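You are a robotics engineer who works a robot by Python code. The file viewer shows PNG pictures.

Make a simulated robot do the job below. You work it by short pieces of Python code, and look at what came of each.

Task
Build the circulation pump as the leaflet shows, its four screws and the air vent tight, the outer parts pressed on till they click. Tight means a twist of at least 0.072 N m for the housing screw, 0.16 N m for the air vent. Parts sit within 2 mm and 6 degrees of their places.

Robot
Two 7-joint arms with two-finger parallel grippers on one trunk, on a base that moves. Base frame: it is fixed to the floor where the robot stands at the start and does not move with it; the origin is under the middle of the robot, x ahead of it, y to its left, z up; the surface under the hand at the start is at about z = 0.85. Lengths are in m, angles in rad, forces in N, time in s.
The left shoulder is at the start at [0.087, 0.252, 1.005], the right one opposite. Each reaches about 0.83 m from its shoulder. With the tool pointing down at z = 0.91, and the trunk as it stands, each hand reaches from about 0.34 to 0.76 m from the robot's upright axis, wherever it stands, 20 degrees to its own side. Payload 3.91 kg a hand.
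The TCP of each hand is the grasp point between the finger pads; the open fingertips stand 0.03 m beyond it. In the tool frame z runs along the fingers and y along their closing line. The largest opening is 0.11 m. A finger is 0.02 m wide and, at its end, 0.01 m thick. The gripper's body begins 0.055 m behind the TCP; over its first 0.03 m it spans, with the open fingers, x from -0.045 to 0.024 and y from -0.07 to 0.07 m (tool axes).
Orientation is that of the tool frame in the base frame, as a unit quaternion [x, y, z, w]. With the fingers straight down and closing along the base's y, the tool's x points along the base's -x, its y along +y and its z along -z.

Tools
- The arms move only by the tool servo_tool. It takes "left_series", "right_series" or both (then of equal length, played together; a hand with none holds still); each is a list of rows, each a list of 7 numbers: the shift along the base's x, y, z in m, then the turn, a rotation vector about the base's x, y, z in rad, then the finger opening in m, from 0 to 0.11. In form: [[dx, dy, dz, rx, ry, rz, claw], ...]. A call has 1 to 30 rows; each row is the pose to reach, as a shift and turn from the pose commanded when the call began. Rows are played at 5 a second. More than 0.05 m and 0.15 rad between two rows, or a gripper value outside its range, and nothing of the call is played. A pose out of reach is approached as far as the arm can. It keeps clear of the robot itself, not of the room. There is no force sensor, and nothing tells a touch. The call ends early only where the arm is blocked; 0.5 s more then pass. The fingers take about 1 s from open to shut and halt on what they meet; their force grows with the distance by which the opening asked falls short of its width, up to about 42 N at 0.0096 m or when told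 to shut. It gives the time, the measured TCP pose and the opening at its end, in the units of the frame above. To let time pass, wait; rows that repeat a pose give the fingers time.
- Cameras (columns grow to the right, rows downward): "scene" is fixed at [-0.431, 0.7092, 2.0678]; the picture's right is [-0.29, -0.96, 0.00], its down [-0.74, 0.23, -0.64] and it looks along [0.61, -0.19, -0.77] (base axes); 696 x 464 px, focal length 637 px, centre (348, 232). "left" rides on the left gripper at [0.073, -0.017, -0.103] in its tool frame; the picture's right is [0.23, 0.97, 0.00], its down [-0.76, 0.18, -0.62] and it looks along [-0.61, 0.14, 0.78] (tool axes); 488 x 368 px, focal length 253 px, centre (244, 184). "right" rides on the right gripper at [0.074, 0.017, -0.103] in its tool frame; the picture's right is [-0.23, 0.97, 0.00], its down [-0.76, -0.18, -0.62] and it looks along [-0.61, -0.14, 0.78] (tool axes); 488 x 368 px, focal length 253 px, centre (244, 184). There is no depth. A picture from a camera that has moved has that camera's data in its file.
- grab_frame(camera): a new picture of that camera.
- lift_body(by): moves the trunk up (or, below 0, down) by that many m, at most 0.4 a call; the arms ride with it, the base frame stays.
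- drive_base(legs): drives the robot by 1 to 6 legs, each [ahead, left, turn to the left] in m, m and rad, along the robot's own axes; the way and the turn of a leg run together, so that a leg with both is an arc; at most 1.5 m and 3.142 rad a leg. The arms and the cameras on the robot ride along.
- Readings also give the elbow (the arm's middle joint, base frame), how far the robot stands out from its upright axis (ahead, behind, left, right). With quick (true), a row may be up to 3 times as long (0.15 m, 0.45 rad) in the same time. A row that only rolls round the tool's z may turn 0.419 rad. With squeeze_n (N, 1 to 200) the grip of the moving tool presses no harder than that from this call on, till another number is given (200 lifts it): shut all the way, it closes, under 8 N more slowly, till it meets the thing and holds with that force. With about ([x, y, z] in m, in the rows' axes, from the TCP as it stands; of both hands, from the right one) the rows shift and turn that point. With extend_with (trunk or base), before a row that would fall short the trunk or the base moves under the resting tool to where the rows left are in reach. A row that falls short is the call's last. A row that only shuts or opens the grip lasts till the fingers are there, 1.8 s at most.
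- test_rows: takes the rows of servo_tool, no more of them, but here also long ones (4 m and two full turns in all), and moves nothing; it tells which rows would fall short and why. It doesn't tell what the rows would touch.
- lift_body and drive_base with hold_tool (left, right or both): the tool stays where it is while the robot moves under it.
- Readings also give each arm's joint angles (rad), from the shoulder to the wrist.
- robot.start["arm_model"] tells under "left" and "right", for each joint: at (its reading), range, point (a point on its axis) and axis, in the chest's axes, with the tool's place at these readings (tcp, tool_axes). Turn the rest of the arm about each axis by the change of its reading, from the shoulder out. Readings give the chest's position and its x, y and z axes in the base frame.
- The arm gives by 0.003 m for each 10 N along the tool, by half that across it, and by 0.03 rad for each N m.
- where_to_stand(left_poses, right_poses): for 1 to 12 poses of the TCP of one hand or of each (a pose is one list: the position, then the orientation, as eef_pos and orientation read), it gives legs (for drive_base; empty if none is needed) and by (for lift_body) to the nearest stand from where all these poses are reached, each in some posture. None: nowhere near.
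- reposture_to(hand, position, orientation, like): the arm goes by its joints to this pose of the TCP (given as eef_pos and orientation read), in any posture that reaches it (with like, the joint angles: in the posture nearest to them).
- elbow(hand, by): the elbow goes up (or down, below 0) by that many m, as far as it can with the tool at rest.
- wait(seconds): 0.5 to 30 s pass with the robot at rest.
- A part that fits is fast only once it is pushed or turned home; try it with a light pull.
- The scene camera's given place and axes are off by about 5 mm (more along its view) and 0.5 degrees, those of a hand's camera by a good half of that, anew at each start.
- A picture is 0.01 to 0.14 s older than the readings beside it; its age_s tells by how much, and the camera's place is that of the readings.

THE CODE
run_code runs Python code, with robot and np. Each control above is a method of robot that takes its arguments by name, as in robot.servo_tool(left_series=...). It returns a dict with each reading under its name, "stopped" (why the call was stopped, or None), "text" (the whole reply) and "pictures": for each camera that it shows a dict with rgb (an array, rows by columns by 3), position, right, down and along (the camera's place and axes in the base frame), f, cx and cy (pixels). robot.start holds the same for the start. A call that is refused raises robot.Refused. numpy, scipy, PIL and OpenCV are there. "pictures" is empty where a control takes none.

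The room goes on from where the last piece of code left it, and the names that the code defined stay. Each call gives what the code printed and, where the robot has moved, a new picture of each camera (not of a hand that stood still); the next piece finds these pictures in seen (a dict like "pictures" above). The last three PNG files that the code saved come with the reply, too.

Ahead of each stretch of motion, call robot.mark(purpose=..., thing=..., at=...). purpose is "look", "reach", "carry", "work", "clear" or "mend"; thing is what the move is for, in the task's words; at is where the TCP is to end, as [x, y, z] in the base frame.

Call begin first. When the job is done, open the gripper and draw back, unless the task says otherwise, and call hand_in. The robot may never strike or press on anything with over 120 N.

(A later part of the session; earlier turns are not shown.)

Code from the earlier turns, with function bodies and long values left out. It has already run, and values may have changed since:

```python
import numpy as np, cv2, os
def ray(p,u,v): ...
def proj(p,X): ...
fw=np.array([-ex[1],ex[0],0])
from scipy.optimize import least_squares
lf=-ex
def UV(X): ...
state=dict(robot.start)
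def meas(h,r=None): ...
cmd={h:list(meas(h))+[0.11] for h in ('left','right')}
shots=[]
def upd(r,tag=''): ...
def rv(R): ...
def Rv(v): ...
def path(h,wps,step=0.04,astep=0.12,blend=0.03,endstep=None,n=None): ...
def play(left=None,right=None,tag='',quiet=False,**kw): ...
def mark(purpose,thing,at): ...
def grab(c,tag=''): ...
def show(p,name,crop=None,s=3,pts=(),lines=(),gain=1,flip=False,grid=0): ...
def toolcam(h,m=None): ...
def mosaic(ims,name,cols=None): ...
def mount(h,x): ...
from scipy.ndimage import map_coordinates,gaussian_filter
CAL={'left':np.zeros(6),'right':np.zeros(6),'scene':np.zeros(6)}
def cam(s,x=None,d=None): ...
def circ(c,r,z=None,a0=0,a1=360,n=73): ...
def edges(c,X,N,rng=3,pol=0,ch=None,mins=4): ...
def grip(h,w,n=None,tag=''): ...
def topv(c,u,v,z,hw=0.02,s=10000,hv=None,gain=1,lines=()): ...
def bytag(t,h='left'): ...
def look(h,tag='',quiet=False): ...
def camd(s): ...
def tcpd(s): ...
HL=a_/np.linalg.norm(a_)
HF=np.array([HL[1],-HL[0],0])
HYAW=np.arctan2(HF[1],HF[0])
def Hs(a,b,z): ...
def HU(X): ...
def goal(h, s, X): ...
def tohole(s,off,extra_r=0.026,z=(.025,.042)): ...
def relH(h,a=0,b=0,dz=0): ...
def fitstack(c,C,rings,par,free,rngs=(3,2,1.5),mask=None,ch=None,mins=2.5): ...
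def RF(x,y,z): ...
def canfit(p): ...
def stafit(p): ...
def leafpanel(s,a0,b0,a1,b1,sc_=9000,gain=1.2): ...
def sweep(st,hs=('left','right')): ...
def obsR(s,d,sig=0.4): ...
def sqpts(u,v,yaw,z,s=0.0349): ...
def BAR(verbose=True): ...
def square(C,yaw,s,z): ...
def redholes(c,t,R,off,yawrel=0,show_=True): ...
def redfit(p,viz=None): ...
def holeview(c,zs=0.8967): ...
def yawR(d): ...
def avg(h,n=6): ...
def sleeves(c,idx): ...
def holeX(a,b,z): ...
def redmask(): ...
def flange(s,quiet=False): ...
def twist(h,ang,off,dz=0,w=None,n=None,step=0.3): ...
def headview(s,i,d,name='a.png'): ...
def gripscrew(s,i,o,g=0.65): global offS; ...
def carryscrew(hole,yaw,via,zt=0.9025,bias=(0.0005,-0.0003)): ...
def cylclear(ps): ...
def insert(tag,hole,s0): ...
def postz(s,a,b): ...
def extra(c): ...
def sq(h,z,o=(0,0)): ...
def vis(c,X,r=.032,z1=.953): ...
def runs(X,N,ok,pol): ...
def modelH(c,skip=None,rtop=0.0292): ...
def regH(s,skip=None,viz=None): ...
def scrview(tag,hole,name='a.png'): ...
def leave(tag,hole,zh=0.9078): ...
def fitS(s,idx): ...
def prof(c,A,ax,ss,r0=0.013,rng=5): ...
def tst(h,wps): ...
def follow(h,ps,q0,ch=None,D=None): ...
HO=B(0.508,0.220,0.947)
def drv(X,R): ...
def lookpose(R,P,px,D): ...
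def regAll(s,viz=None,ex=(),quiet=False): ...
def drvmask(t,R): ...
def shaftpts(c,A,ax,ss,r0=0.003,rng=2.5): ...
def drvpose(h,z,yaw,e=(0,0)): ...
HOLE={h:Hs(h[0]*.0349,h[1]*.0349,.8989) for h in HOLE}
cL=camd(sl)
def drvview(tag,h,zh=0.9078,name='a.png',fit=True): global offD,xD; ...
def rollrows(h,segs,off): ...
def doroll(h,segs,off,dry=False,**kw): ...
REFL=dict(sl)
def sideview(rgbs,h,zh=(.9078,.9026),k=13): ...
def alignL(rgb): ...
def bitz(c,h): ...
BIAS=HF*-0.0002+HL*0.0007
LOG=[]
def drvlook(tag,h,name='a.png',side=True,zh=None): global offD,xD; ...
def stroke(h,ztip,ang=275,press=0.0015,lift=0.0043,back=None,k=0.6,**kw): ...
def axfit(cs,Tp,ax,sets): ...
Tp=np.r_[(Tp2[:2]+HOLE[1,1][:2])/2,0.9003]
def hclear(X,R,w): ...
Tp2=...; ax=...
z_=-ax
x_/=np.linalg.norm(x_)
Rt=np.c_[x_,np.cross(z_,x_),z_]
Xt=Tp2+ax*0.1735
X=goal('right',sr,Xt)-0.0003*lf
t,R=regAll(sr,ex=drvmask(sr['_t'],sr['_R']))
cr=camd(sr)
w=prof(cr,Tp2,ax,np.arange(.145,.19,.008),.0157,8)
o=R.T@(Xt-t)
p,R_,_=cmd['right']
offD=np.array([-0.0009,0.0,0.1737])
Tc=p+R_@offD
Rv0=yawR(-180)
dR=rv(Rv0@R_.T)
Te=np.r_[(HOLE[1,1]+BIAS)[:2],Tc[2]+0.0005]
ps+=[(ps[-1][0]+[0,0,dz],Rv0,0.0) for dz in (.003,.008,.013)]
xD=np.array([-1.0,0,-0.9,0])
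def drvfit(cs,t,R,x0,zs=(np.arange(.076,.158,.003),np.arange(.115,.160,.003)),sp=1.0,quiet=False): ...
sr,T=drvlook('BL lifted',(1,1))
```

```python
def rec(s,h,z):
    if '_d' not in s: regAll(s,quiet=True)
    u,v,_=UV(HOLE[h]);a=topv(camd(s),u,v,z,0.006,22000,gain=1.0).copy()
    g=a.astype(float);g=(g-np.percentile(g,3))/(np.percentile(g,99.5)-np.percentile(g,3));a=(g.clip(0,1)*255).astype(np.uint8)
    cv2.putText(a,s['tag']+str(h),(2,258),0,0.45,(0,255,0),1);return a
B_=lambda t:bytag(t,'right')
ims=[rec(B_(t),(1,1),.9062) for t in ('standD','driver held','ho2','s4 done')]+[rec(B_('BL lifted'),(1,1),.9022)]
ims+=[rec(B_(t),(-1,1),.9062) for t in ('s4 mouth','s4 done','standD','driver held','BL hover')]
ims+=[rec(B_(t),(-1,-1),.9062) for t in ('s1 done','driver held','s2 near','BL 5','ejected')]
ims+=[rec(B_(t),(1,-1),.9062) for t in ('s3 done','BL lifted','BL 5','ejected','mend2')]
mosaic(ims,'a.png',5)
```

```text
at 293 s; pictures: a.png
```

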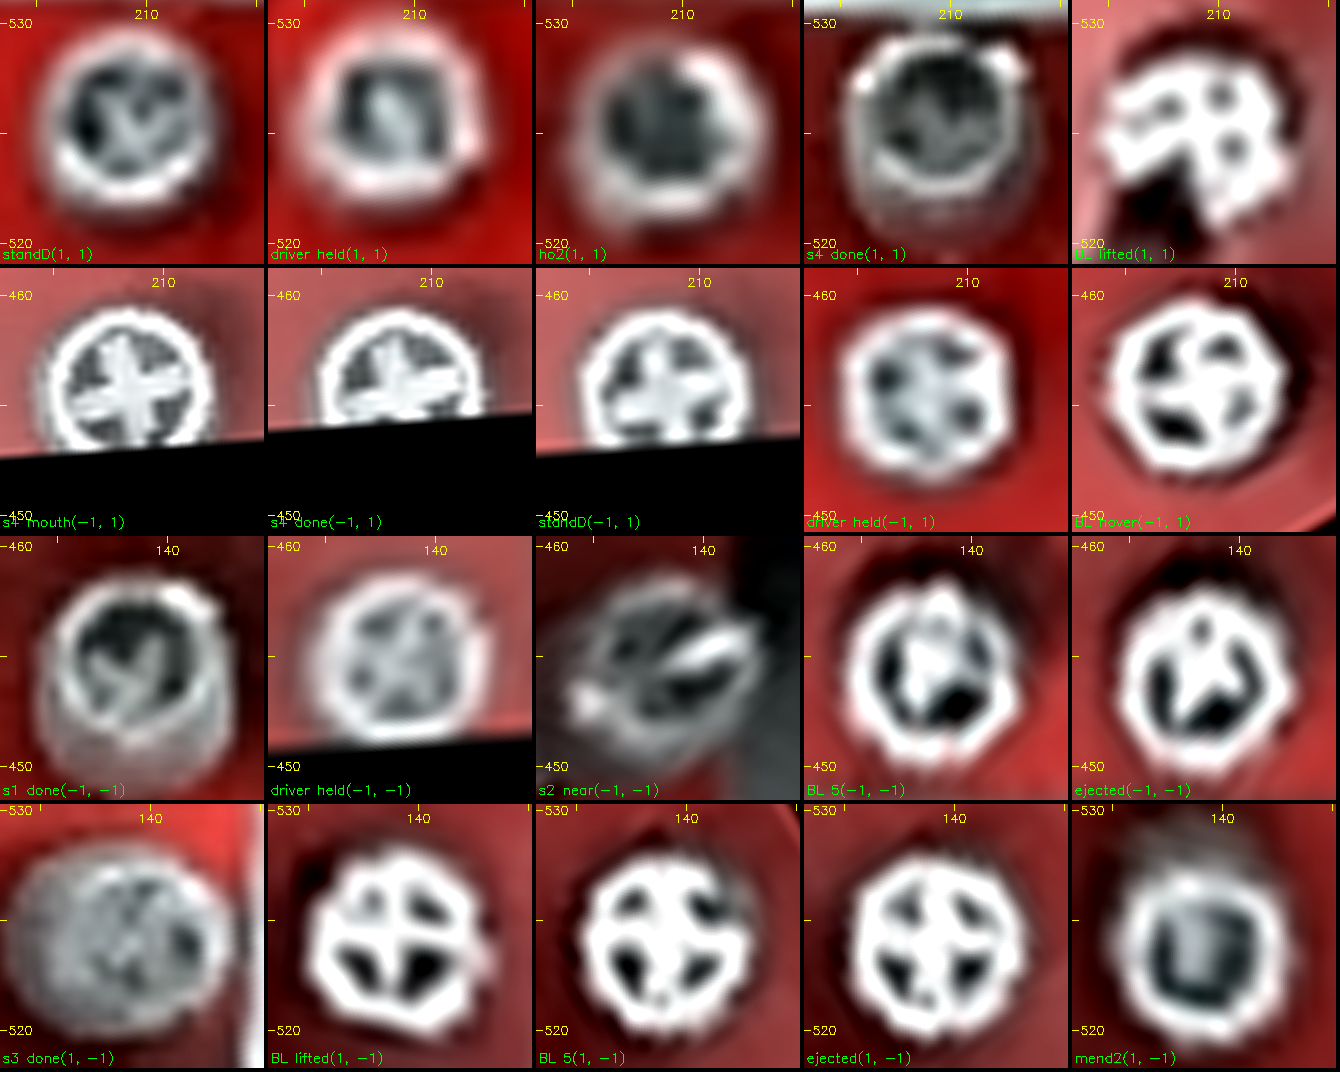

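```python
offD[2]=0.1732
def gorows(h,wps,ang,off,**kw):
    """move the point off along wps while rolling by ang"""
    p,R,w=cmd[h];ps=path(h,[(X-R@off,None,None) for X in wps],step=0.022,blend=0.02,endstep=0.004,n=int(np.ceil(abs(ang)/0.36))+2);n=len(ps);rw=[];o=R@off
    wt=np.minimum(np.minimum(np.arange(1,n+1)/2,1),np.clip((n-np.arange(1,n+1))/2,0,1));an=np.cumsum(wt)/wt.sum()*ang
    for (X,_,_),a in zip(ps,an): rw.append([*map(float,X-p+o-Rv([0,0,a])@o),0.,0.,float(a),float(w)])
    print(n,'rows, max roll',round(np.abs(np.diff(np.r_[0,an])).max(),3))
    r=robot.servo_tool(**{h+'_series':rw},**kw);upd(r);cmd[h]=[p+rw[-1][:3],Rv(rw[-1][3:6])@R,w]
    if r.get('stopped') or 'short' in r['text']: print(r['text'])
    return r
def HZ(h,z,b=True): return np.r_[(HOLE[h]+BIAS*b)[:2],z]
h=(-1,-1);mark('carry','screwdriver',HZ(h,0.9115+.1732))
r=gorows('right',[HZ((1,1),.968)+HF*.002+HL*.002,HZ(h,.968)-HF*.002-HL*.002,HZ(h,.9115)],np.radians(232),offD,squeeze_n=16)
sr,T=drvlook('FR hover',h,side=False)
```

```text
14 rows, max roll 0.337
Traceback (most recent call last):
  File "code186", line 13, in <module>
    r=gorows('right',[HZ((1,1),.968)+HF*.002+HL*.002,HZ(h,.968)-HF*.002-HL*.002,HZ(h,.9115)],np.radians(232),offD,squeeze_n=16)
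  File "code186", line 8, in gorows
    r=robot.servo_tool(**{h+'_series':rw},**kw);upd(r);cmd[h]=[p+rw[-1][:3],Rv(rw[-1][3:6])@R,w]
Refused: row 1 steps farther than a row can; nothing moved
at 293 s; pictures: scene
```

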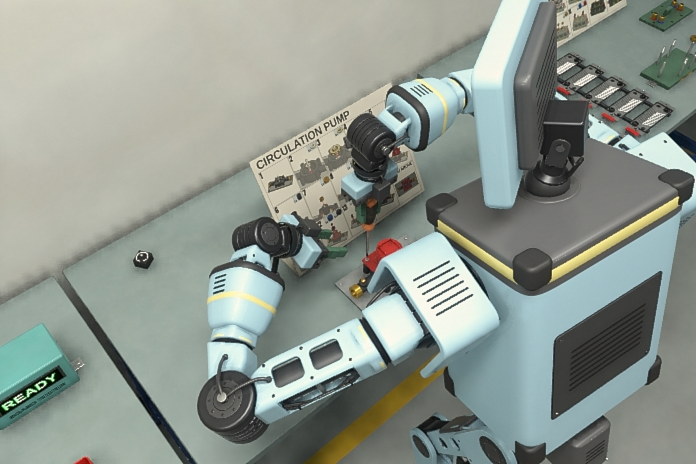

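```python
def gorows(h,wps,ang,off,**kw):
    """move the point off along wps while rolling by ang; what the travel can't take is rolled at its end"""
    p,R,w=cmd[h];ps=path(h,[(X-R@off,None,None) for X in wps],step=0.022,blend=0.02,endstep=0.004);n=len(ps);rw=[];o=R@off
    a1=np.sign(ang)*min(abs(ang),0.147*n);an=list(np.arange(1,n+1)/n*a1);m=int(np.ceil(abs(ang-a1)/0.4-1e-9))
    an+=[a1+(ang-a1)*(i+1)/m for i in range(m)];ps+=[ps[-1]]*m
    for (X,_,_),a in zip(ps,an): rw.append([*map(float,X-p+o-Rv([0,0,a])@o),0.,0.,float(a),float(w)])
    print(n,'+',m,'rows')
    r=robot.servo_tool(**{h+'_series':rw},**kw);upd(r);cmd[h]=[p+rw[-1][:3],Rv(rw[-1][3:6])@R,w]
    if r.get('stopped') or 'short' in r['text']: print(r['text'])
    return r
r=gorows('right',[HZ((1,1),.968)+HF*.002+HL*.002,HZ(h,.968)-HF*.002-HL*.002,HZ(h,.9125)],np.radians(232),offD*[.7,1,1],squeeze_n=16)
sr,T=drvlook('FR hover',h,side=False)
```

```text
13 + 6 rows
FR hover t 297.4 tip z 912.62 side nan off [-1.08 -0.35] tool [-0.68 -0.04] err [ 0.5 -0.7  0.1] rot [ 0.1  2.5 -5.4] w 0.0307 q7 -2.286
[-1.14 -0.74] 0.968
at 297 s; pictures: scene, right, a.png
```

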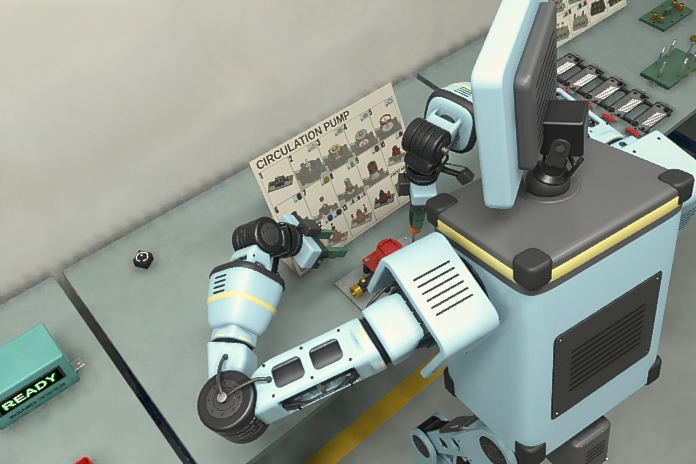

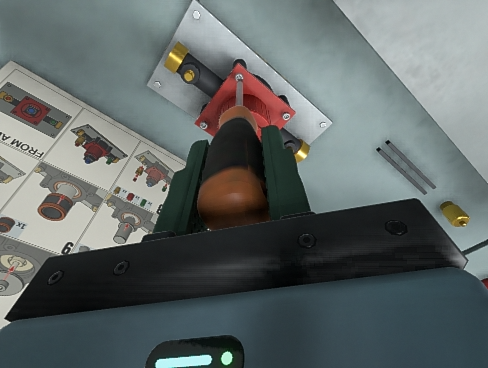

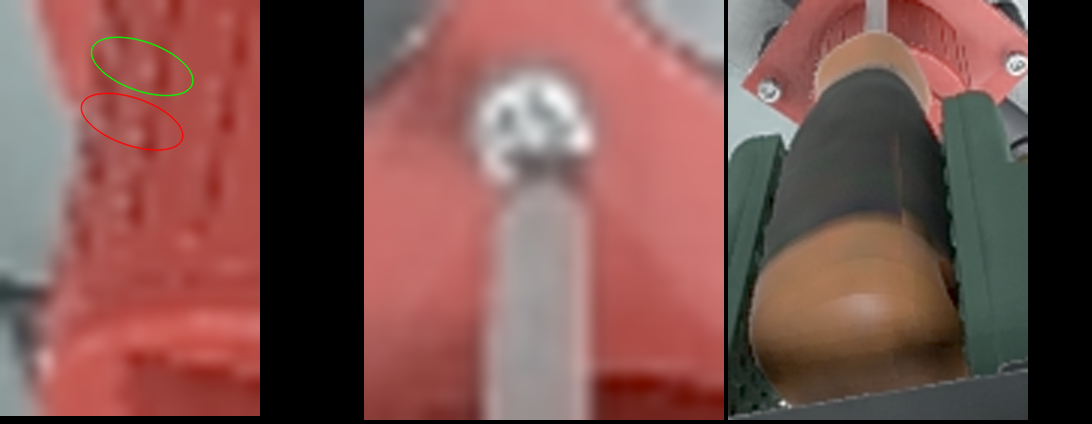

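```python
tcR=toolcam('right',mount('right',CAL['right']))
def tipR(s,y0=0.0,dbg=False):
    c=dict(tcR);c['rgb']=s['rgb'];y=y0
    for it in range(2):
        O=shaftpts(c,np.zeros(3),np.array([0,y/173,1.]),np.arange(.122,.156,.002),rng=2.5 if it==0 else 1.5);r=[]
        for o,d,sg,n in O:
            def f(y):
                a_=np.array([0,y/173,1.]);m=np.cross(a_,d);m/=np.linalg.norm(m);return (o@m)*sg*1e3-3.0
            r.append(y-f(y)/(f(y+1)-f(y)))
        sg=np.array([o[2] for o in O]);r=np.array(r);y=(np.median(r[sg>0])+np.median(r[sg<0]))/2
    uv=proj(c,np.array([0.003,y*1e-3,0.1575]));ys=np.arange(uv[1]-4,uv[1]+6,0.1)
    g=np.mean([map_coordinates(s['rgb'].astype(float).mean(2),[ys-.5,ys*0+uv[0]-.5+k],order=1) for k in (-1,0,1)],0)
    d=gaussian_filter(g,5,order=1);i=np.argmax(d[8:-8])+8
    xs=np.arange(-8,8,0.05);vv=proj(c,np.c_[(xs+3)*1e-3,xs*0+y*1e-3,xs*0+0.1575])[:,1];x=xs[np.argmin(np.abs(vv-ys[i]))]
    return x,y
for tg in ('driver held','BL hover','BL mouth','BL in','BL 1','BL 2','BL 3','BL 4','BL 5','BL 6','BL 7','BL lifted','FR hover'): print(tg,np.round(tipR(B_(tg)),2))
```

```text
driver held [-0.8   1.03]
BL hover [3.1  0.79]
BL mouth [-0.2   1.19]
BL in [-0.1   0.82]
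BL 1 [0.1  1.27]
BL 2 [-0.    1.21]
BL 3 [0.9  1.14]
BL 4 [-1.75  1.19]
BL 5 [2.15 1.17]
BL 6 [-0.9   1.15]
BL 7 [-3.15  0.99]
BL lifted [-1.95 -0.04]
FR hover [-2.05  0.11]
at 297 s; pictures: none, as the robot has not moved
```

```python
offD=np.array([-0.0021,0,0.1732])
def neck(s):
    g=s['rgb'].astype(float);v=gaussian_filter((g[100:128,233:244,0]-g[100:128,233:244,2]).mean(1),0.8,order=1);i=np.argmin(v[6:-2])+6
    return 100+i+0.5*(v[i-1]-v[i+1])/(v[i-1]-2*v[i]+v[i+1])
def lobe(s):
    """row of the cap's edge in several columns: shows the handle's turn in the pads"""
    g=s['rgb'].astype(float);q=(g[...,0]-g[...,2])/(g.sum(2)+30);out=[]
    for x in (212,220,228,236,244,252):
        v=gaussian_filter(q[152:190,x-1:x+2].mean(1),1.0,order=1);i=np.argmax(v[2:-2])+2;out.append(152+i+0.5*(v[i-1]-v[i+1])/(v[i-1]-2*v[i]+v[i+1]))
    return np.array(out)
def drvlook(tag,h,seated=True,name='a.png',n=3):
    global offD
    sr=look('right',tag,quiet=True);sr['rgb']=avg('right',n);t,R=regAll(sr,ex=drvmask(sr['_t'],sr['_R']),quiet=True);sr['left']=avg('left',n)
    T=t+R@offD;o=R.T@(np.r_[HOLE[h][:2],T[2]]-t)
    print(tag,'t',state['t'],'tip z',round(T[2]*1e3,2),'off',np.round((HU(T)-HU(HOLE[h]))[:2]*1e3,2),'hole in tool',np.round(o[:2]*1e3,1),'tipR',np.round(tipR(sr),1),'neck',round(neck(sr),1),'lobe',np.round(lobe(sr),1),'ez',round((t-cmd['right'][0])[2]*1e3,1),'rz',round(rv(R@cmd['right'][1].T)[2]*1e3,1),'w',state['right_width'])
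    if seated: offD[:2]=0.6*offD[:2]+0.4*o[:2]
    LOG.append((tag,h,T[2]));sr['T']=T
    if name:
        c_=camd(sr);uv=proj(c_,np.r_[HOLE[h][:2],T[2]+.0038])
        ims=[show(c_,None,(uv[0]-12,uv[1]-12,uv[0]+12,uv[1]+16),15,gain=1.5),show(c_,None,(190,95,290,235),3,gain=1.6)]
        if h!=(-1,-1): ims+=sideview([sr['left']],h)
        mosaic(ims,name)
    return sr,T
for tg in ('BL 1','BL 2','BL 3','BL 4','BL 5','BL 6','BL 7','BL lifted','FR hover'): print(tg,round(neck(B_(tg)),1),np.round(lobe(B_(tg)),1))
t,R=tcpd(sr);T=t+R@offD;e=HOLE[h]-T;e[2]=0;print(np.round(UV(e)*1e3,2))
X=cmd['right'][0]+e*0.75;Rc=cmd['right'][1];mark('work','housing screw',X-[0,0,.01])
d2=(X+Rc@offD)[2]-0.9020
play(right=[(X-[0,0,d2*f],Rc,0.0) for f in (.15,.45,.75,1)],quiet=True)
sr,T=drvlook('FR in',h,seated=False)
```

```text
BL 1 114.7 [168.2 166.  165.1 164.9 165.1 165.8]
BL 2 114.7 [168.2 166.1 165.  164.8 165.2 165.9]
BL 3 115.1 [167.8 165.5 164.5 164.2 164.5 165.1]
BL 4 115.2 [167.5 165.5 164.4 164.  164.4 165. ]
BL 5 115.3 [167.4 165.2 164.2 163.9 164.3 165. ]
BL 6 115.4 [167.3 165.  164.  163.9 164.2 164.3]
BL 7 116.0 [170.7 167.7 165.4 163.8 161.3 163.9]
BL lifted 116.7 [174.3 170.1 167.1 165.7 166.5 166.4]
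FR hover 116.3 [174.1 169.8 166.8 165.5 166.3 166.9]
[ 0.22 -0.79  0.  ]
FR in t 298.5 tip z 903.49 off [ 0.21 -0.13] hole in tool [-2.1  0.2] tipR [2.5 0.1] neck 116.4 lobe [174.1 169.8 166.8 165.4 166.1 166.3] ez 1.5 rz 2.7 w 0.0307
at 299 s; pictures: scene, right, a.png
```

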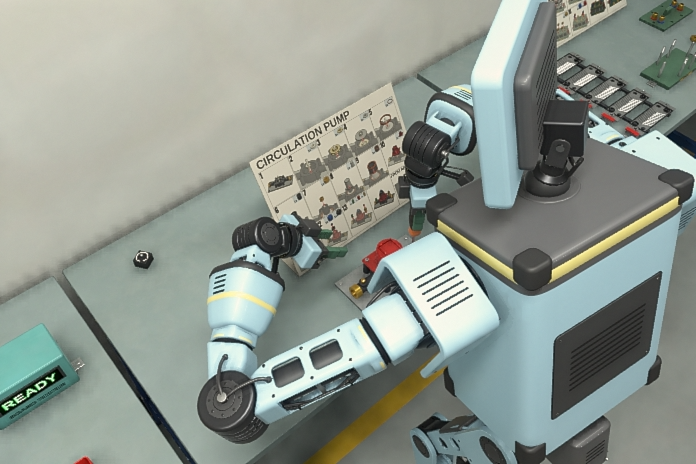

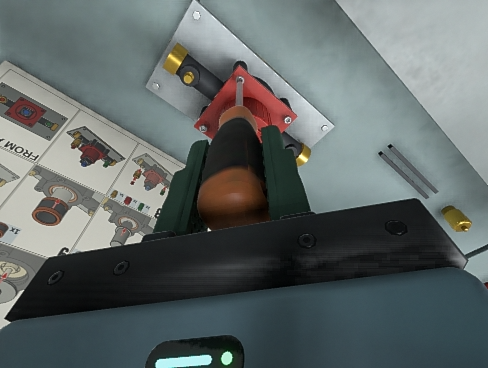

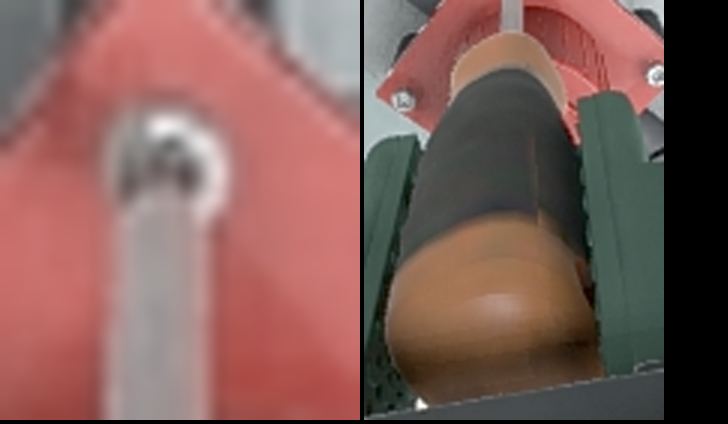

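```python
def headedges(c,X,rho=.0013,r=.00345):
    C=X-[0,0,rho];d=UV(C-c['position']);az=np.degrees(np.arctan2(d[1],d[0]));v=C-c['position'];v/=np.linalg.norm(v)
    P_=circ(C,r,None,az-100,az+100,21);T_=np.cross([0,0,1],P_-C);N=np.cross(T_,v);N/=np.linalg.norm(N,axis=1)[:,None];N*=np.sign(((P_-C)*N).sum(1))[:,None]
    E=edges(c,P_+N*rho,N,1.6,1,(1,-.5,-.5),3);return [ray(c,*e) for e in E]
def headfit(views,h,z0=.9078,rho=.0013,r=.00345,sxy=.5):
    x=np.r_[0,0,0.]
    for it in range(2):
        X=np.r_[HOLE[h][:2],z0]+x*1e-3;O=[headedges(c,X) for c in views];ring=circ(np.zeros(3),r,None,0,360,181)
        def f(x,per=False):
            C=np.r_[HOLE[h][:2],z0-rho]+x*1e-3+ring;out=[]
            for oo in O: out.append(np.array([(np.linalg.norm(np.cross(C-o,d/np.linalg.norm(d)),axis=1).min()-rho)*1e3 for o,d in oo]))
            return out if per else np.r_[np.concatenate(out)/.5,x[:2]/sxy]
        g=least_squares(f,x,loss='soft_l1');x=g.x
    print(h,'xy',np.round(UV(x)[:2],2),'ztop',round(z0*1e3+x[2],2),'res',[round(float(np.mean(k)),2) for k in f(x,True) if len(k)])
def V_(*tags):
    out=[]
    for tg in tags:
        s_=bytag(tg[2:],'left') if tg.startswith('L:') else B_(tg)
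        if '_d' not in s_: regAll(s_,quiet=True)
        out.append(camd(s_))
    return out
headfit(V_('s1 done','s2 near','s2 mouth','s2 in','s2 done','driver held','BL 2','BL 5','ejected'),(-1,-1))
headfit(V_('s4 done','standD','driver held','L:view'),(1,1))
headfit(V_('s2 done','s4 mouth','standD','driver held','L:view','FR in','BL hover'),(-1,1))
headfit(V_('s3 done','standD','BL hover','BL lifted','mend2','BL 5','FR in'),(1,-1))
headfit(V_('BL lifted','FR in','FR hover')[:1]+[dict(cL,rgb=alignL(B_('BL lifted')['left'])[0])],(1,1),.9038)
```

```text
(-1, -1) xy [-0.05  0.07] ztop 905.78 res [0.16, -0.14, -0.26, -0.24, -0.29, -0.16, -0.2, -0.21, -0.13]
(1, 1) xy [-0.34 -0.04] ztop 907.54 res [-0.13, -0.21, -0.29, 0.01]
(-1, 1) xy [-0.41  0.24] ztop 907.36 res [-0.18, -0.13, -0.15, -0.34, -0.01, -0.28, -0.29]
(1, -1) xy [-0.1  -0.05] ztop 905.9 res [-0.09, -0.17, 0.02, -0.26, 0.16, -0.33, -0.37]
(1, 1) xy [ 0.25 -0.03] ztop 903.7 res [-0.42, -0.04]
at 299 s; pictures: none, as the robot has not moved
```

```python
def headfit(views,h,z0=.9075,rho=.0013,r=.0032,sxy=.5,sr_=0.15):
    x=np.zeros(4);ring=circ(np.zeros(3),1,None,0,360,181)
    for it in range(3):
        X=np.r_[HOLE[h][:2],z0]+x[:3]*1e-3;O=[headedges(c,X,rho,r+x[3]*1e-3) for c in views]
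        def f(x,per=False):
            C=np.r_[HOLE[h][:2],z0-rho]+x[:3]*1e-3+ring*(r+x[3]*1e-3);out=[]
            for oo in O: out.append(np.array([(np.linalg.norm(np.cross(C-o,d/np.linalg.norm(d)),axis=1).min()-rho)*1e3 for o,d in oo]))
            return out if per else np.r_[np.concatenate(out)/.5,x[:2]/sxy,x[3]/sr_]
        g=least_squares(f,x,loss='soft_l1');x=g.x
    sd=np.sqrt(np.diag(np.linalg.inv(g.jac.T@g.jac)))
    print(h,'xy',np.round(UV(x[:3])[:2],2),'ztop',round(z0*1e3+x[2],2),'sd',round(sd[2],2),'r',round(r*1e3+x[3],2),'res',[round(float(np.mean(k)),2) for k in f(x,True) if len(k)])
headfit(V_('s1 done','s2 near','s2 mouth','s2 in','s2 done','driver held','BL 2','BL 5','ejected'),(-1,-1))
headfit(V_('s4 done','standD','driver held','L:view'),(1,1))
headfit(V_('s2 done','s4 mouth','standD','driver held','L:view','FR in','BL hover'),(-1,1))
headfit(V_('s3 done','standD','BL hover','BL lifted','mend2','BL 5','FR in','L:view'),(1,-1))
headfit(V_('BL lifted','FR in','FR hover')[:1]+[dict(cL,rgb=alignL(B_('BL lifted')['left'])[0])],(1,1),.9038)
ims=[]
for tg,hh in (('s1 done',(-1,-1)),('s2 near',(-1,-1)),('s2 done',(-1,-1)),('s4 done',(1,1)),('s3 done',(1,-1)),('s2 done',(-1,1)),('L:view',(1,-1)),('L:view',(-1,1))):
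    c_=V_(tg)[0];Xh=np.r_[HOLE[hh][:2],.9076];uv=proj(c_,Xh);ims.append(show(c_,None,(uv[0]-10,uv[1]-13,uv[0]+10,uv[1]+8),17,gain=1.5,lines=[circ(Xh,.0032),circ(Xh,.0047,.9029),circ(Xh,.0028,.8989)]))
mosaic(ims,'a.png',4)
```

```text
(-1, -1) xy [-0.06  0.07] ztop 906.63 sd 0.23 r 3.11 res [0.24, -0.07, -0.12, -0.21, -0.09, 0.04, -0.06, -0.07, 0.01]
(1, 1) xy [-0.12  0.01] ztop 908.04 sd 0.2 r 3.05 res [0.03, -0.05, -0.08, 0.06]
(-1, 1) xy [0.32 0.36] ztop 908.09 sd 0.2 r 2.79 res [0.08, 0.06, -0.02, -0.05, -0.14, -0.47, -0.08]
(1, -1) xy [-0.22 -0.04] ztop 907.12 sd 0.3 r 3.05 res [-0.05, -0.18, 0.3, -0.12, 0.15, -0.09, -0.27, 1.53]
(1, 1) xy [0.04 0.17] ztop 904.29 sd 0.24 r 2.97 res [-0.17, 0.06]
at 299 s; pictures: a.png
```

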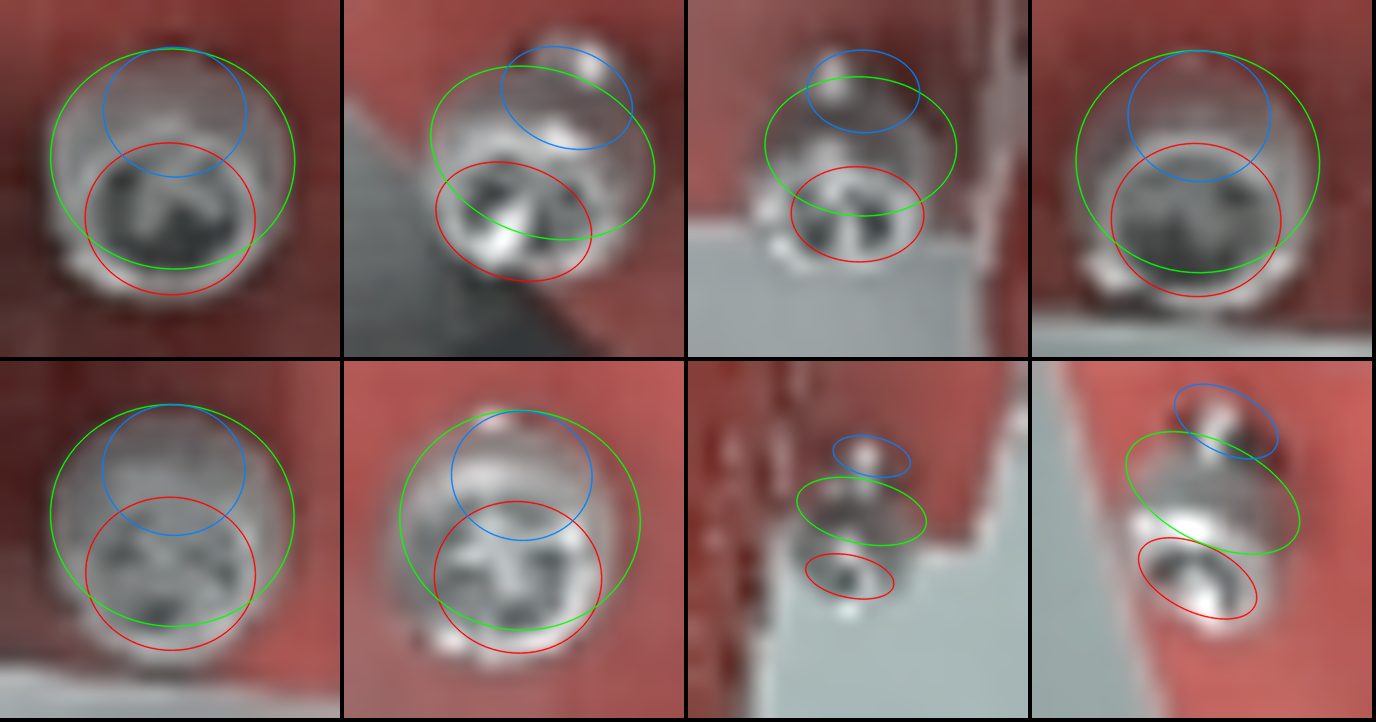

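```python
def alignL(rgb):
    m=np.zeros((368,488),np.uint8);m[0:95,176:285]=1
    for h_ in HOLE:
        P_=np.concatenate([circ(HOLE[h_],.007,z) for z in (.897,.91,1.05)]);cv2.fillConvexPoly(m,cv2.convexHull(np.round(proj(cL,P_)).astype(np.int32)),0) if h_!=(-1,-1) else None
    m[62:95,176:212]=0
    P_=np.concatenate([circ(HO,.007,z) for z in (.94,1.05)]);cv2.fillConvexPoly(m,cv2.convexHull(np.round(proj(cL,P_)).astype(np.int32)),0)
    g=lambda im:cv2.GaussianBlur(((im.astype(np.float32)@np.array([-0.3,.65,.65]))/im[0:95,172:285,1].mean()).astype(np.float32),(0,0),0.8)
    W=np.eye(2,3,dtype=np.float32);cc,W=cv2.findTransformECC(g(rgb),g(REFL['rgb']),W,cv2.MOTION_TRANSLATION,(3,60,1e-6),m,1)
    up=cv2.warpAffine(rgb,W,(488,368),flags=cv2.INTER_CUBIC,borderMode=cv2.BORDER_REPLICATE)
    return up,W@[225,40,1]-[225,40],cc
def neckz(rgb,h):
    c=dict(cL);c['rgb'],d,cc=alignL(rgb);g=c['rgb'].astype(float);q=g[...,0]-g[...,2];zs=np.arange(0.992,1.022,0.0001);out=[]
    v=HOLE[h]-c['position'];n=np.cross(v,[0,0,1]);n/=np.linalg.norm(n)
    for y in (-.007,-.006,-.005,.005,.006,.007):
        uv=proj(c,np.array([np.r_[HOLE[h][:2],z]+n*y for z in zs]));p_=map_coordinates(q,[uv[:,1]-.5,uv[:,0]-.5],order=1)
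        d_=gaussian_filter(p_,10,order=1);i=np.argmax(d_);w_=np.clip(d_-0.3*d_[i],0,None)*(np.abs(zs-zs[i])<.003);out.append((w_*zs).sum()/w_.sum())
    return np.array(out),cc
for k in range(1,8):
    z,cc=neckz(B_('BL %d'%k)['left'],(1,1));print(k,np.round((z-(0.9003+0.0006*max(0,6.93-k)))*1e3,2),round(cc,3))
z,cc=neckz(B_('BL lifted')['left'],(1,1));print(np.round((z-.91394)*1e3,2))
z,cc=neckz(B_('FR in')['left'],h);print(np.round(z*1e3,2),cc)
c=dict(cL,rgb=alignL(B_('FR in')['left'])[0]);show(c,'b.png',(140,0,290,200),5,lines=[np.array([np.r_[HOLE[h][:2],z] for z in (.95,1.02)])])
```

```text
1 [ 98.66  98.96  99.98 103.34  98.48  98.35] 0.999
2 [ 98.89  99.25 100.44 103.08  98.86  98.53] 0.998
3 [ 99.65  99.91 100.65 102.96 100.08  99.62] 0.999
4 [100.66 101.04 101.31 101.85 101.13 100.8 ] 0.999
5 [101.21 101.54 101.74 102.1  101.66 101.32] 0.999
6 [102.1  102.07 101.93 102.78 102.56 102.37] 0.999
7 [102.46 102.35 102.26 102.88 103.03 103.08] 0.999
[103.43 103.33 103.2  103.69 103.79 103.87]
[1007.42  996.67  997.19 1007.11 1007.57 1008.11] 0.9814896233385472
at 299 s; pictures: b.png
```

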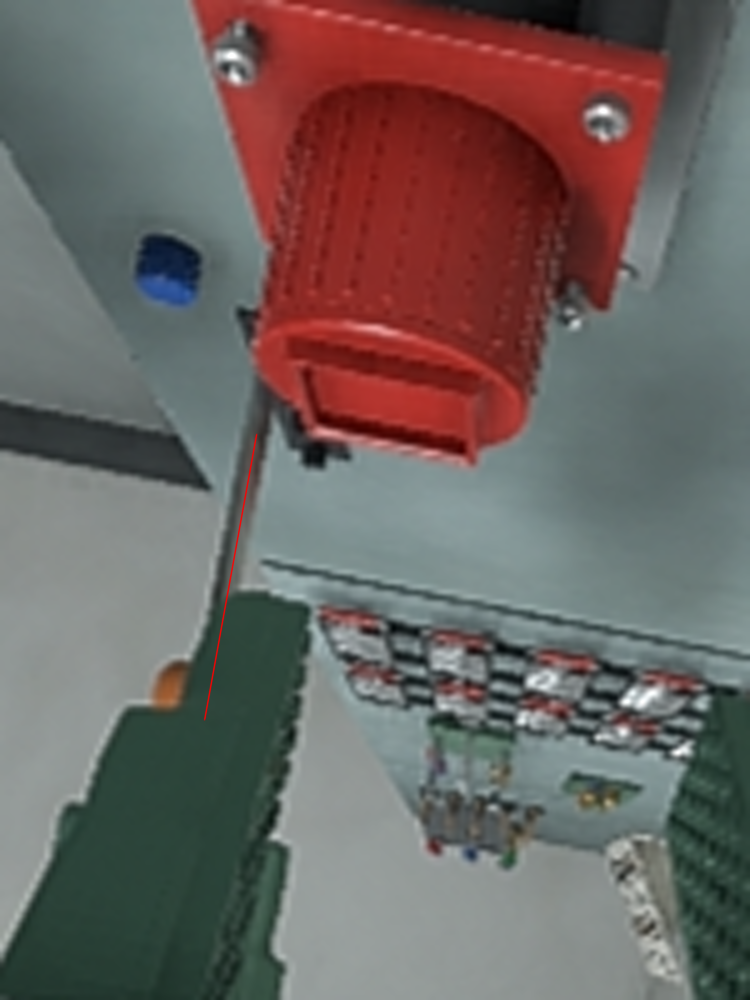

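```python
def stroke(h,ztip,fwd=275,back=275,press=0.0015,lift=0.0046,k=0.8,**kw):
    off=offD*[k,1,1];p,R,w=cmd['right'];Tc=p+R@off;tgt=np.r_[(HOLE[h]+BIAS)[:2],ztip+lift];A=np.radians(fwd);Bk=np.radians(back);d=tgt-Tc
    return doroll('right',[(0,[d[0]/2,d[1]/2,d[2]],2),(Bk,[d[0]/2,d[1]/2,0],int(np.ceil(Bk/0.41))),(0,-lift-press,2),(-A,-0.0008*fwd/360,int(np.ceil(A/0.41)))],off*[1,1,0],**kw)
def turn(ang,k=0.8,**kw): return doroll('right',[(-np.radians(ang),-0.0008*ang/360,int(np.ceil(np.radians(ang)/0.41)))],offD*[k,1,0],**kw)
def slip(s,ref): d=lobe(s)-lobe(ref);return (d[0]+0.5*d[1]-0.75*d[3]-0.75*d[4])/0.35
ref=sr;r=turn(272);sr,T=drvlook('FR 1',h);zt=0.9030
for k in range(2,5):
    if abs(T[2]-zt)>0.001 or abs(slip(sr,ref))>4: print('check',slip(sr,ref));break
    ref=sr;r=stroke(h,zt);sr,T=drvlook('FR %d'%k,h);zt-=0.0006
print(slip(sr,ref),slip(B_('BL 7'),B_('BL 6')))
```

```text
FR 1 t 301.6 tip z 903.38 off [ 0.09 -0.82] hole in tool [-2.7 -0.6] tipR [0.2 0.4] neck 116.8 lobe [174.3 169.9 166.8 165.3 166.1 166.7] ez 2.0 rz -8.6 w 0.0307
FR 2 t 307.6 tip z 901.69 off [-0.14  0.7 ] hole in tool [-1.8  0.2] tipR [1.7 0.6] neck 116.7 lobe [174.2 170.  167.  165.6 166.4 167.5] ez 0.8 rz -5.6 w 0.0306
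FR 3 t 313.7 tip z 901.38 off [0.63 0.08] hole in tool [-2.5  0.4] tipR [-2.8  0.7] neck 116.9 lobe [174.1 170.1 167.1 165.6 166.3 167.3] ez 1.1 rz -11.7 w 0.0301
FR 4 t 319.7 tip z 901.98 off [ 0.45 -0.82] hole in tool [-3.2 -0.2] tipR [-3.   0.9] neck 117.0 lobe [174.1 170.  166.9 165.5 166.1 165.9] ez 2.3 rz -6.2 w 0.03
0.5137156876160175 20.002553674996904
at 320 s; pictures: scene, right, a.png
```

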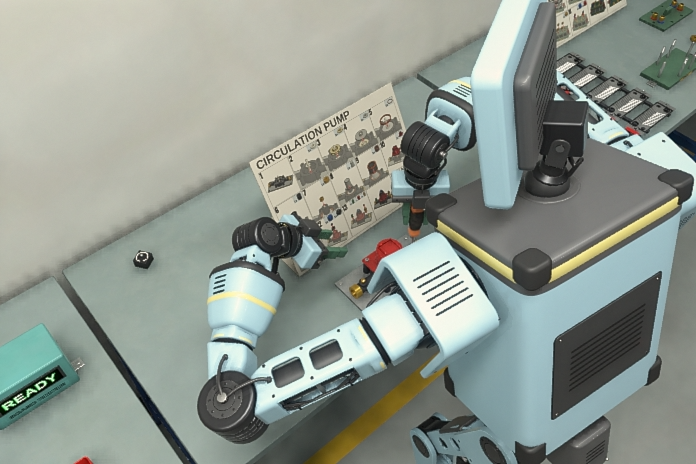

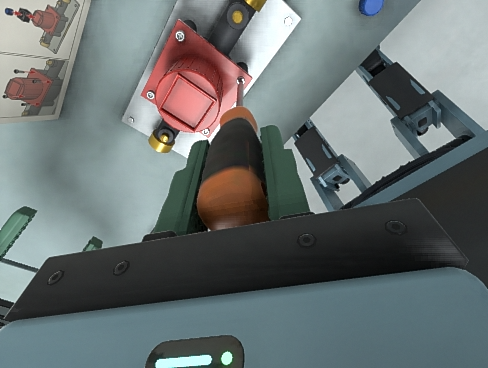

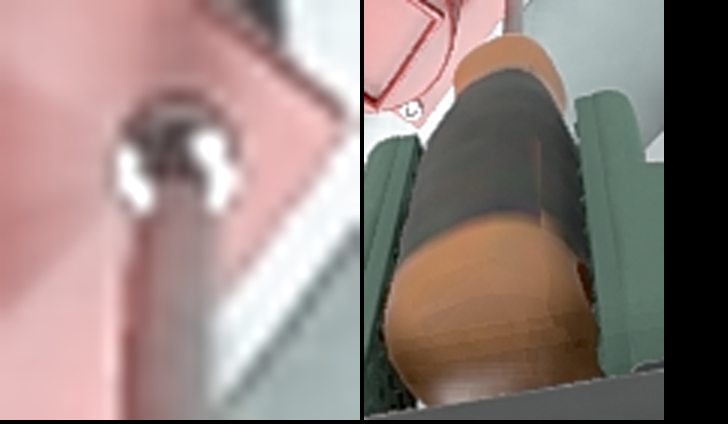

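```python
def quick(tag):
    s=grab('right',tag);s['rgb']=((s['rgb'].astype(float)+avg('right',2).astype(float)*2)/3).astype(np.uint8);return s
def nudges(tag,steps,ref,thr=3.0,**kw):
    tot=0
    for a in steps:
        r=turn(a,**kw);tot+=a;s=quick(tag);sl_=slip(s,ref)
        print('  ',tot,'slip',round(sl_,1),'neck',round(neck(s),1),'lobe',np.round(lobe(s)[[0,3]],1),'w',state['right_width'],'rz',round(rv(meas('right')[1]@cmd['right'][1].T)[2]*1e3,1))
        if sl_>thr or r.get('stopped') or state['right_width']<0.028: return tot,sl_
    return tot,None
ref=sr;r=stroke(h,0.9013,fwd=50,squeeze_n=12);s=quick('FR 5');print(slip(s,ref),state['right_width'])
if slip(s,ref)<3: print(nudges('FR 5',[45]*5,ref))
sr,T=drvlook('FR 5',h)
```

```text
-1.586785390317443 0.03
   45 slip -0.8 neck 117.2 lobe [173.6 165.1] w 0.03 rz -8.5
   90 slip -1.0 neck 117.4 lobe [173.5 165.1] w 0.0299 rz -3.5
   135 slip -1.8 neck 117.5 lobe [173.4 165.2] w 0.0299 rz -6.0
   180 slip -1.9 neck 117.3 lobe [173.7 165.5] w 0.0299 rz -8.2
   225 slip -1.2 neck 116.9 lobe [174.2 165.8] w 0.0296 rz -8.5
(225, None)
FR 5 t 328.4 tip z 900.55 off [0.3  0.76] hole in tool [-2.4  0.8] tipR [-3.1  1.6] neck 116.9 lobe [174.2 170.2 167.3 165.9 166.6 167.1] ez 1.4 rz -9.7 w 0.0296
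at 328 s; pictures: scene, a.png
```

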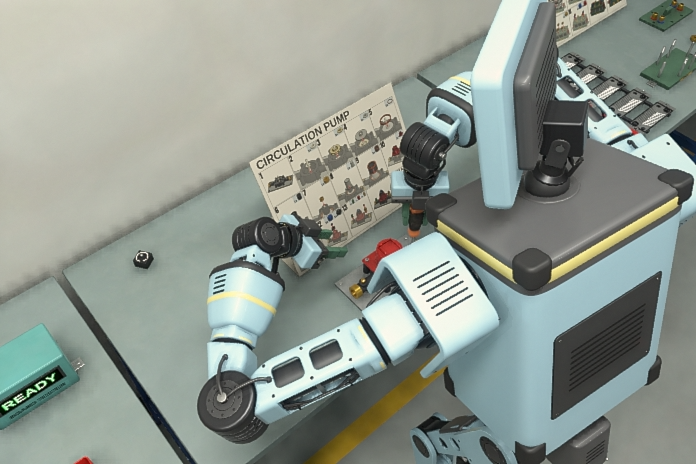

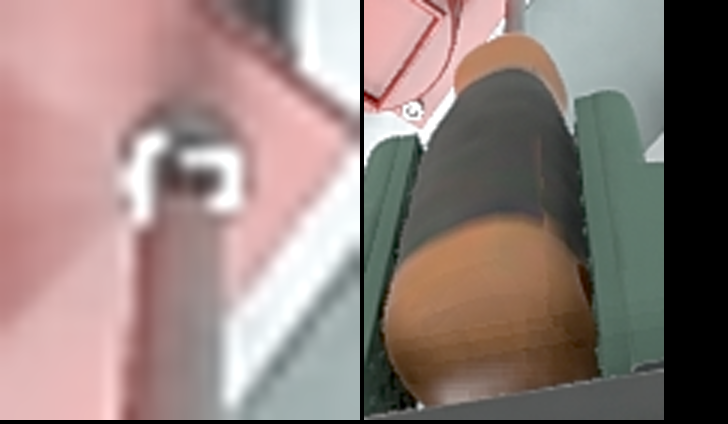

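```python
def seam(s,rows=(146,163),dbg=False):
    g=s['rgb'].astype(float);q=((g[...,0]-g[...,2])/(g.sum(2)+30))[rows[0]:rows[1],214:258].mean(0)
    q=gaussian_filter(q,0.6)-gaussian_filter(q,2.5);i=np.argmax(q[2:-2])+2
    return 214+i+0.5*(q[i-1]-q[i+1])/(q[i-1]-2*q[i]+q[i+1]),q[i]
for s_ in shots[-14:]:
    if s_['cam']=='right': print(s_['tag'],np.round(seam(s_),3))
mosaic([show(cam(B_(tg)),None,(190,95,290,235),4,gain=2) for tg in ('FR in','FR 3','FR 5')],'a.png')
```

```text
BL lifted [246.422   0.015]
FR hover [246.465   0.017]
FR in [246.744   0.019]
FR 1 [246.81    0.018]
FR 2 [246.919   0.016]
FR 3 [247.108   0.016]
FR 4 [247.691   0.017]
FR 5 [247.619   0.02 ]
FR 5 [247.911   0.019]
FR 5 [247.872   0.017]
FR 5 [247.729   0.014]
FR 5 [247.932   0.016]
FR 5 [248.164   0.017]
FR 5 [248.212   0.016]
at 328 s; pictures: a.png
```

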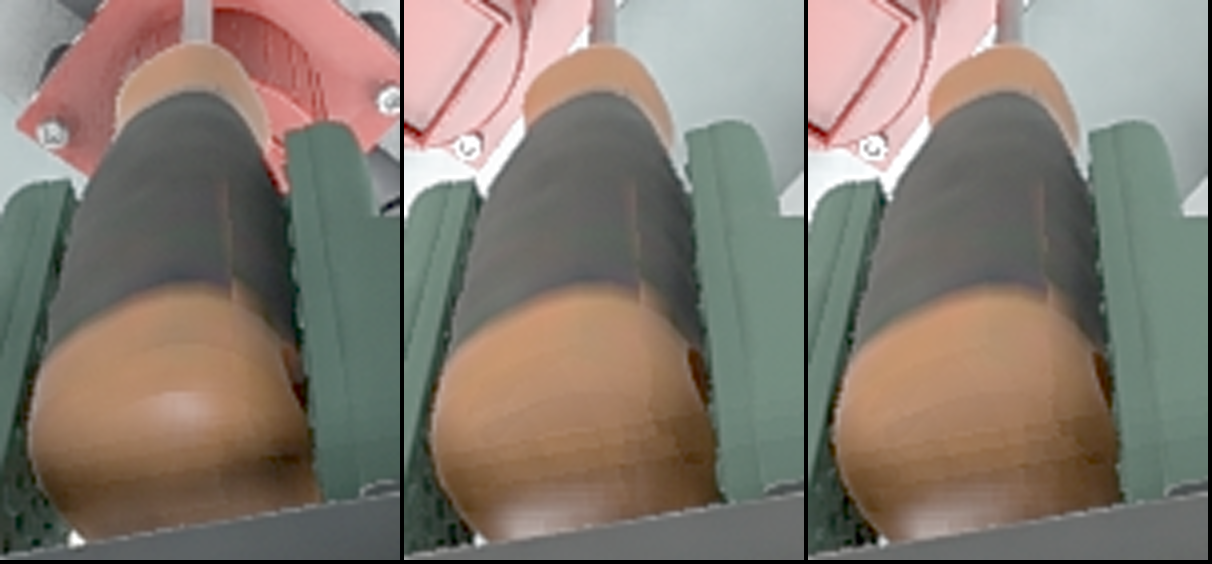

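```python
def slip(s,ref): return -(seam(s)[0]-seam(ref)[0])/0.55
def nudges(tag,steps,ref,thr=3.0,**kw):
    tot=0
    for a in steps:
        r=turn(a,**kw);tot+=a;s=quick(tag);sl_=slip(s,ref)
        print('  ',tot,'slip',round(sl_,1),'q',round(seam(s)[1],3),'neck',round(neck(s),1),'lobe',np.round(lobe(s)[[0,3]],1),'w',state['right_width'],'rz',round(rv(meas('right')[1]@cmd['right'][1].T)[2]*1e3,1))
        if abs(sl_)>thr or r.get('stopped') or state['right_width']<0.028 or seam(s)[1]<0.008: return tot,sl_
    return tot,None
ref=sr;r=stroke(h,0.9006,fwd=35,squeeze_n=12);s=quick('FR 6');print(slip(s,ref),state['right_width'])
if abs(slip(s,ref))<3: print(nudges('FR 6',[30]*8,ref))
sr,T=drvlook('FR 6',h)
```

```text
-0.3547810733532618 0.0295
   30 slip -0.7 q 0.023 neck 117.1 lobe [173.8 165.3] w 0.0295 rz -6.6
   60 slip -0.6 q 0.02 neck 117.3 lobe [173.7 165.3] w 0.0295 rz -4.5
   90 slip -0.9 q 0.019 neck 117.5 lobe [173.6 165.2] w 0.0295 rz -6.6
   120 slip -0.8 q 0.019 neck 117.5 lobe [173.6 165.3] w 0.0295 rz -7.6
   150 slip -1.1 q 0.017 neck 117.6 lobe [173.5 165.3] w 0.0295 rz -6.0
   180 slip -1.0 q 0.016 neck 117.6 lobe [173.8 165.5] w 0.0295 rz -9.3
   210 slip -1.2 q 0.017 neck 117.3 lobe [174.  165.9] w 0.0297 rz -4.4
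   240 slip -1.0 q 0.017 neck 117.0 lobe [174.3 166. ] w 0.0297 rz -8.5
(240, None)
FR 6 t 338.6 tip z 899.77 off [0.05 0.21] hole in tool [-2.4  0.5] tipR [-3.1  1.5] neck 117.0 lobe [174.  170.4 167.5 166.1 166.5 167.2] ez 1.3 rz -10.8 w 0.0297
at 339 s; pictures: scene, a.png
```

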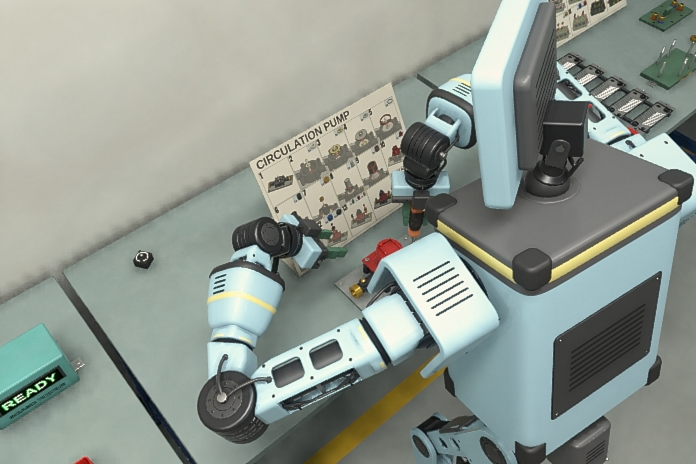

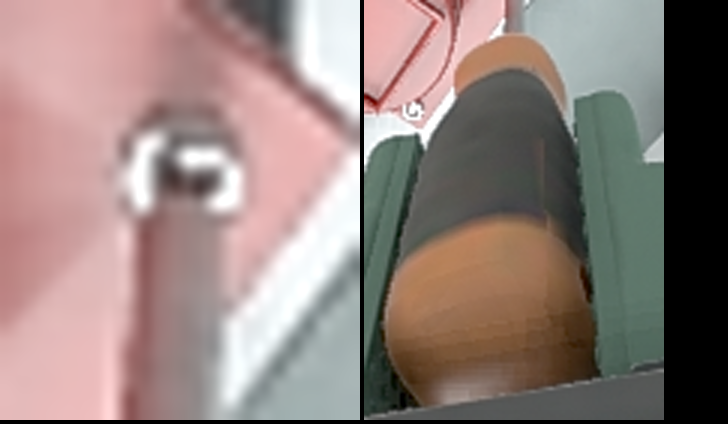

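```python
ref=sr;r=stroke(h,0.9000,fwd=35,squeeze_n=12);s=quick('FR 7');print(slip(s,ref),state['right_width'])
if abs(slip(s,ref))<3: print(nudges('FR 7',[30,30]+[20]*9,ref))
sr,T=drvlook('FR 7',h)
```

```text
-0.43260583425127275 0.0296
   30 slip -0.6 q 0.02 neck 117.1 lobe [173.7 165.5] w 0.0296 rz -0.4
   60 slip -0.9 q 0.021 neck 117.2 lobe [173.8 165.5] w 0.0296 rz -0.6
   80 slip -0.9 q 0.019 neck 117.3 lobe [174.  165.6] w 0.0296 rz -1.3
   100 slip -0.9 q 0.02 neck 117.3 lobe [173.9 165.5] w 0.0296 rz -3.0
   120 slip -1.0 q 0.018 neck 117.3 lobe [173.8 165.6] w 0.0296 rz -2.0
   140 slip -1.0 q 0.016 neck 117.4 lobe [173.9 165.7] w 0.0296 rz 2.9
   160 slip -1.0 q 0.015 neck 117.4 lobe [173.9 165.7] w 0.0296 rz 1.6
   180 slip -0.7 q 0.016 neck 117.6 lobe [173.9 165.7] w 0.0296 rz 10.3
   200 slip 0.5 q 0.014 neck 117.5 lobe [173.8 165.6] w 0.0297 rz 17.9
   220 slip 4.3 q 0.014 neck 117.7 lobe [173.9 165.2] w 0.0304 rz 13.6
(220, np.float64(4.299125536553715))
FR 7 t 349.5 tip z 899.85 off [ 1.57 -1.27] hole in tool [-4.4 -0.3] tipR [-0.9  1. ] neck 117.7 lobe [174.1 169.5 166.5 165.2 166.2 167. ] ez 1.9 rz 14.3 w 0.0304
at 350 s; pictures: scene, right, a.png
```

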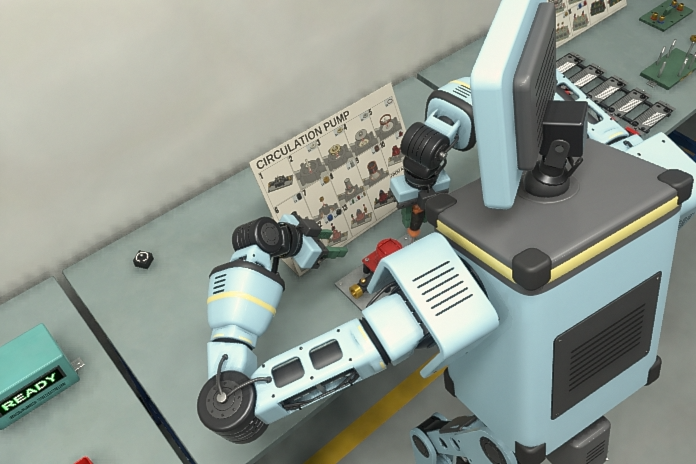

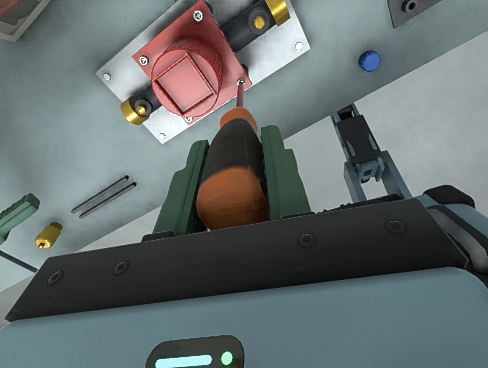

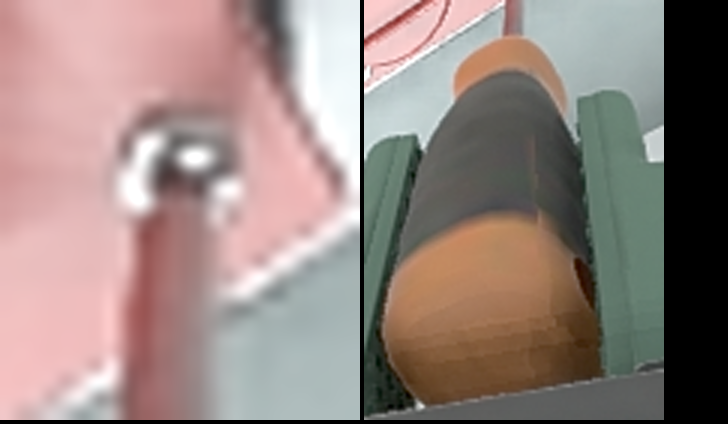

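```python
def yawnow():
    R=cmd['right'][1];y=np.degrees(np.arctan2(-R[1,0],-R[0,0])-HYAW);return (y+260)%360-260
def unseat(h): return doroll('right',[(np.radians(4),0.001,1),(0,0.0035,1)],offD*[1,1,0],squeeze_n=16)
offD[:2]=[-0.0032,0.0005];y0=yawnow();print(y0);unseat(h)
h=(-1,1);mark('carry','screwdriver',HZ(h,0.9125+.173))
r=gorows('right',[HZ((-1,-1),.920),Hs(-.05,0,.924),HZ(h,.920),HZ(h,.9125)],np.radians(2-yawnow()),offD*[.9,1,1])
sr,T=drvlook('FL hover',h,seated=False);print(seam(sr),yawnow())
c=dict(cL,rgb=alignL(sr['left'])[0]);t,R=tcpd(sr);x=drvfit([c,camd(sr)],t,R,(-2.5,0,-3,0.5));print('side z',bitz(c,h)-0.01576)
```

```text
-200.0
8 + 6 rows
FL hover t 353.4 tip z 912.96 off [0.43 0.9 ] hole in tool [-2.7 -0.4] tipR [-5.   1.6] neck 117.4 lobe [173.3 169.2 166.4 165.1 166.1 166.1] ez 0.5 rz -1.8 w 0.0304
[-1.47 -0.84] 0.982
(np.float64(246.19486133740543), np.float64(0.019010798684625643)) 2.0
axis at TCP [-1.07  0.04] at tip [-3.59  0.4 ] 83
side z 0.9147399999999973
at 353 s; pictures: scene, right, a.png
```

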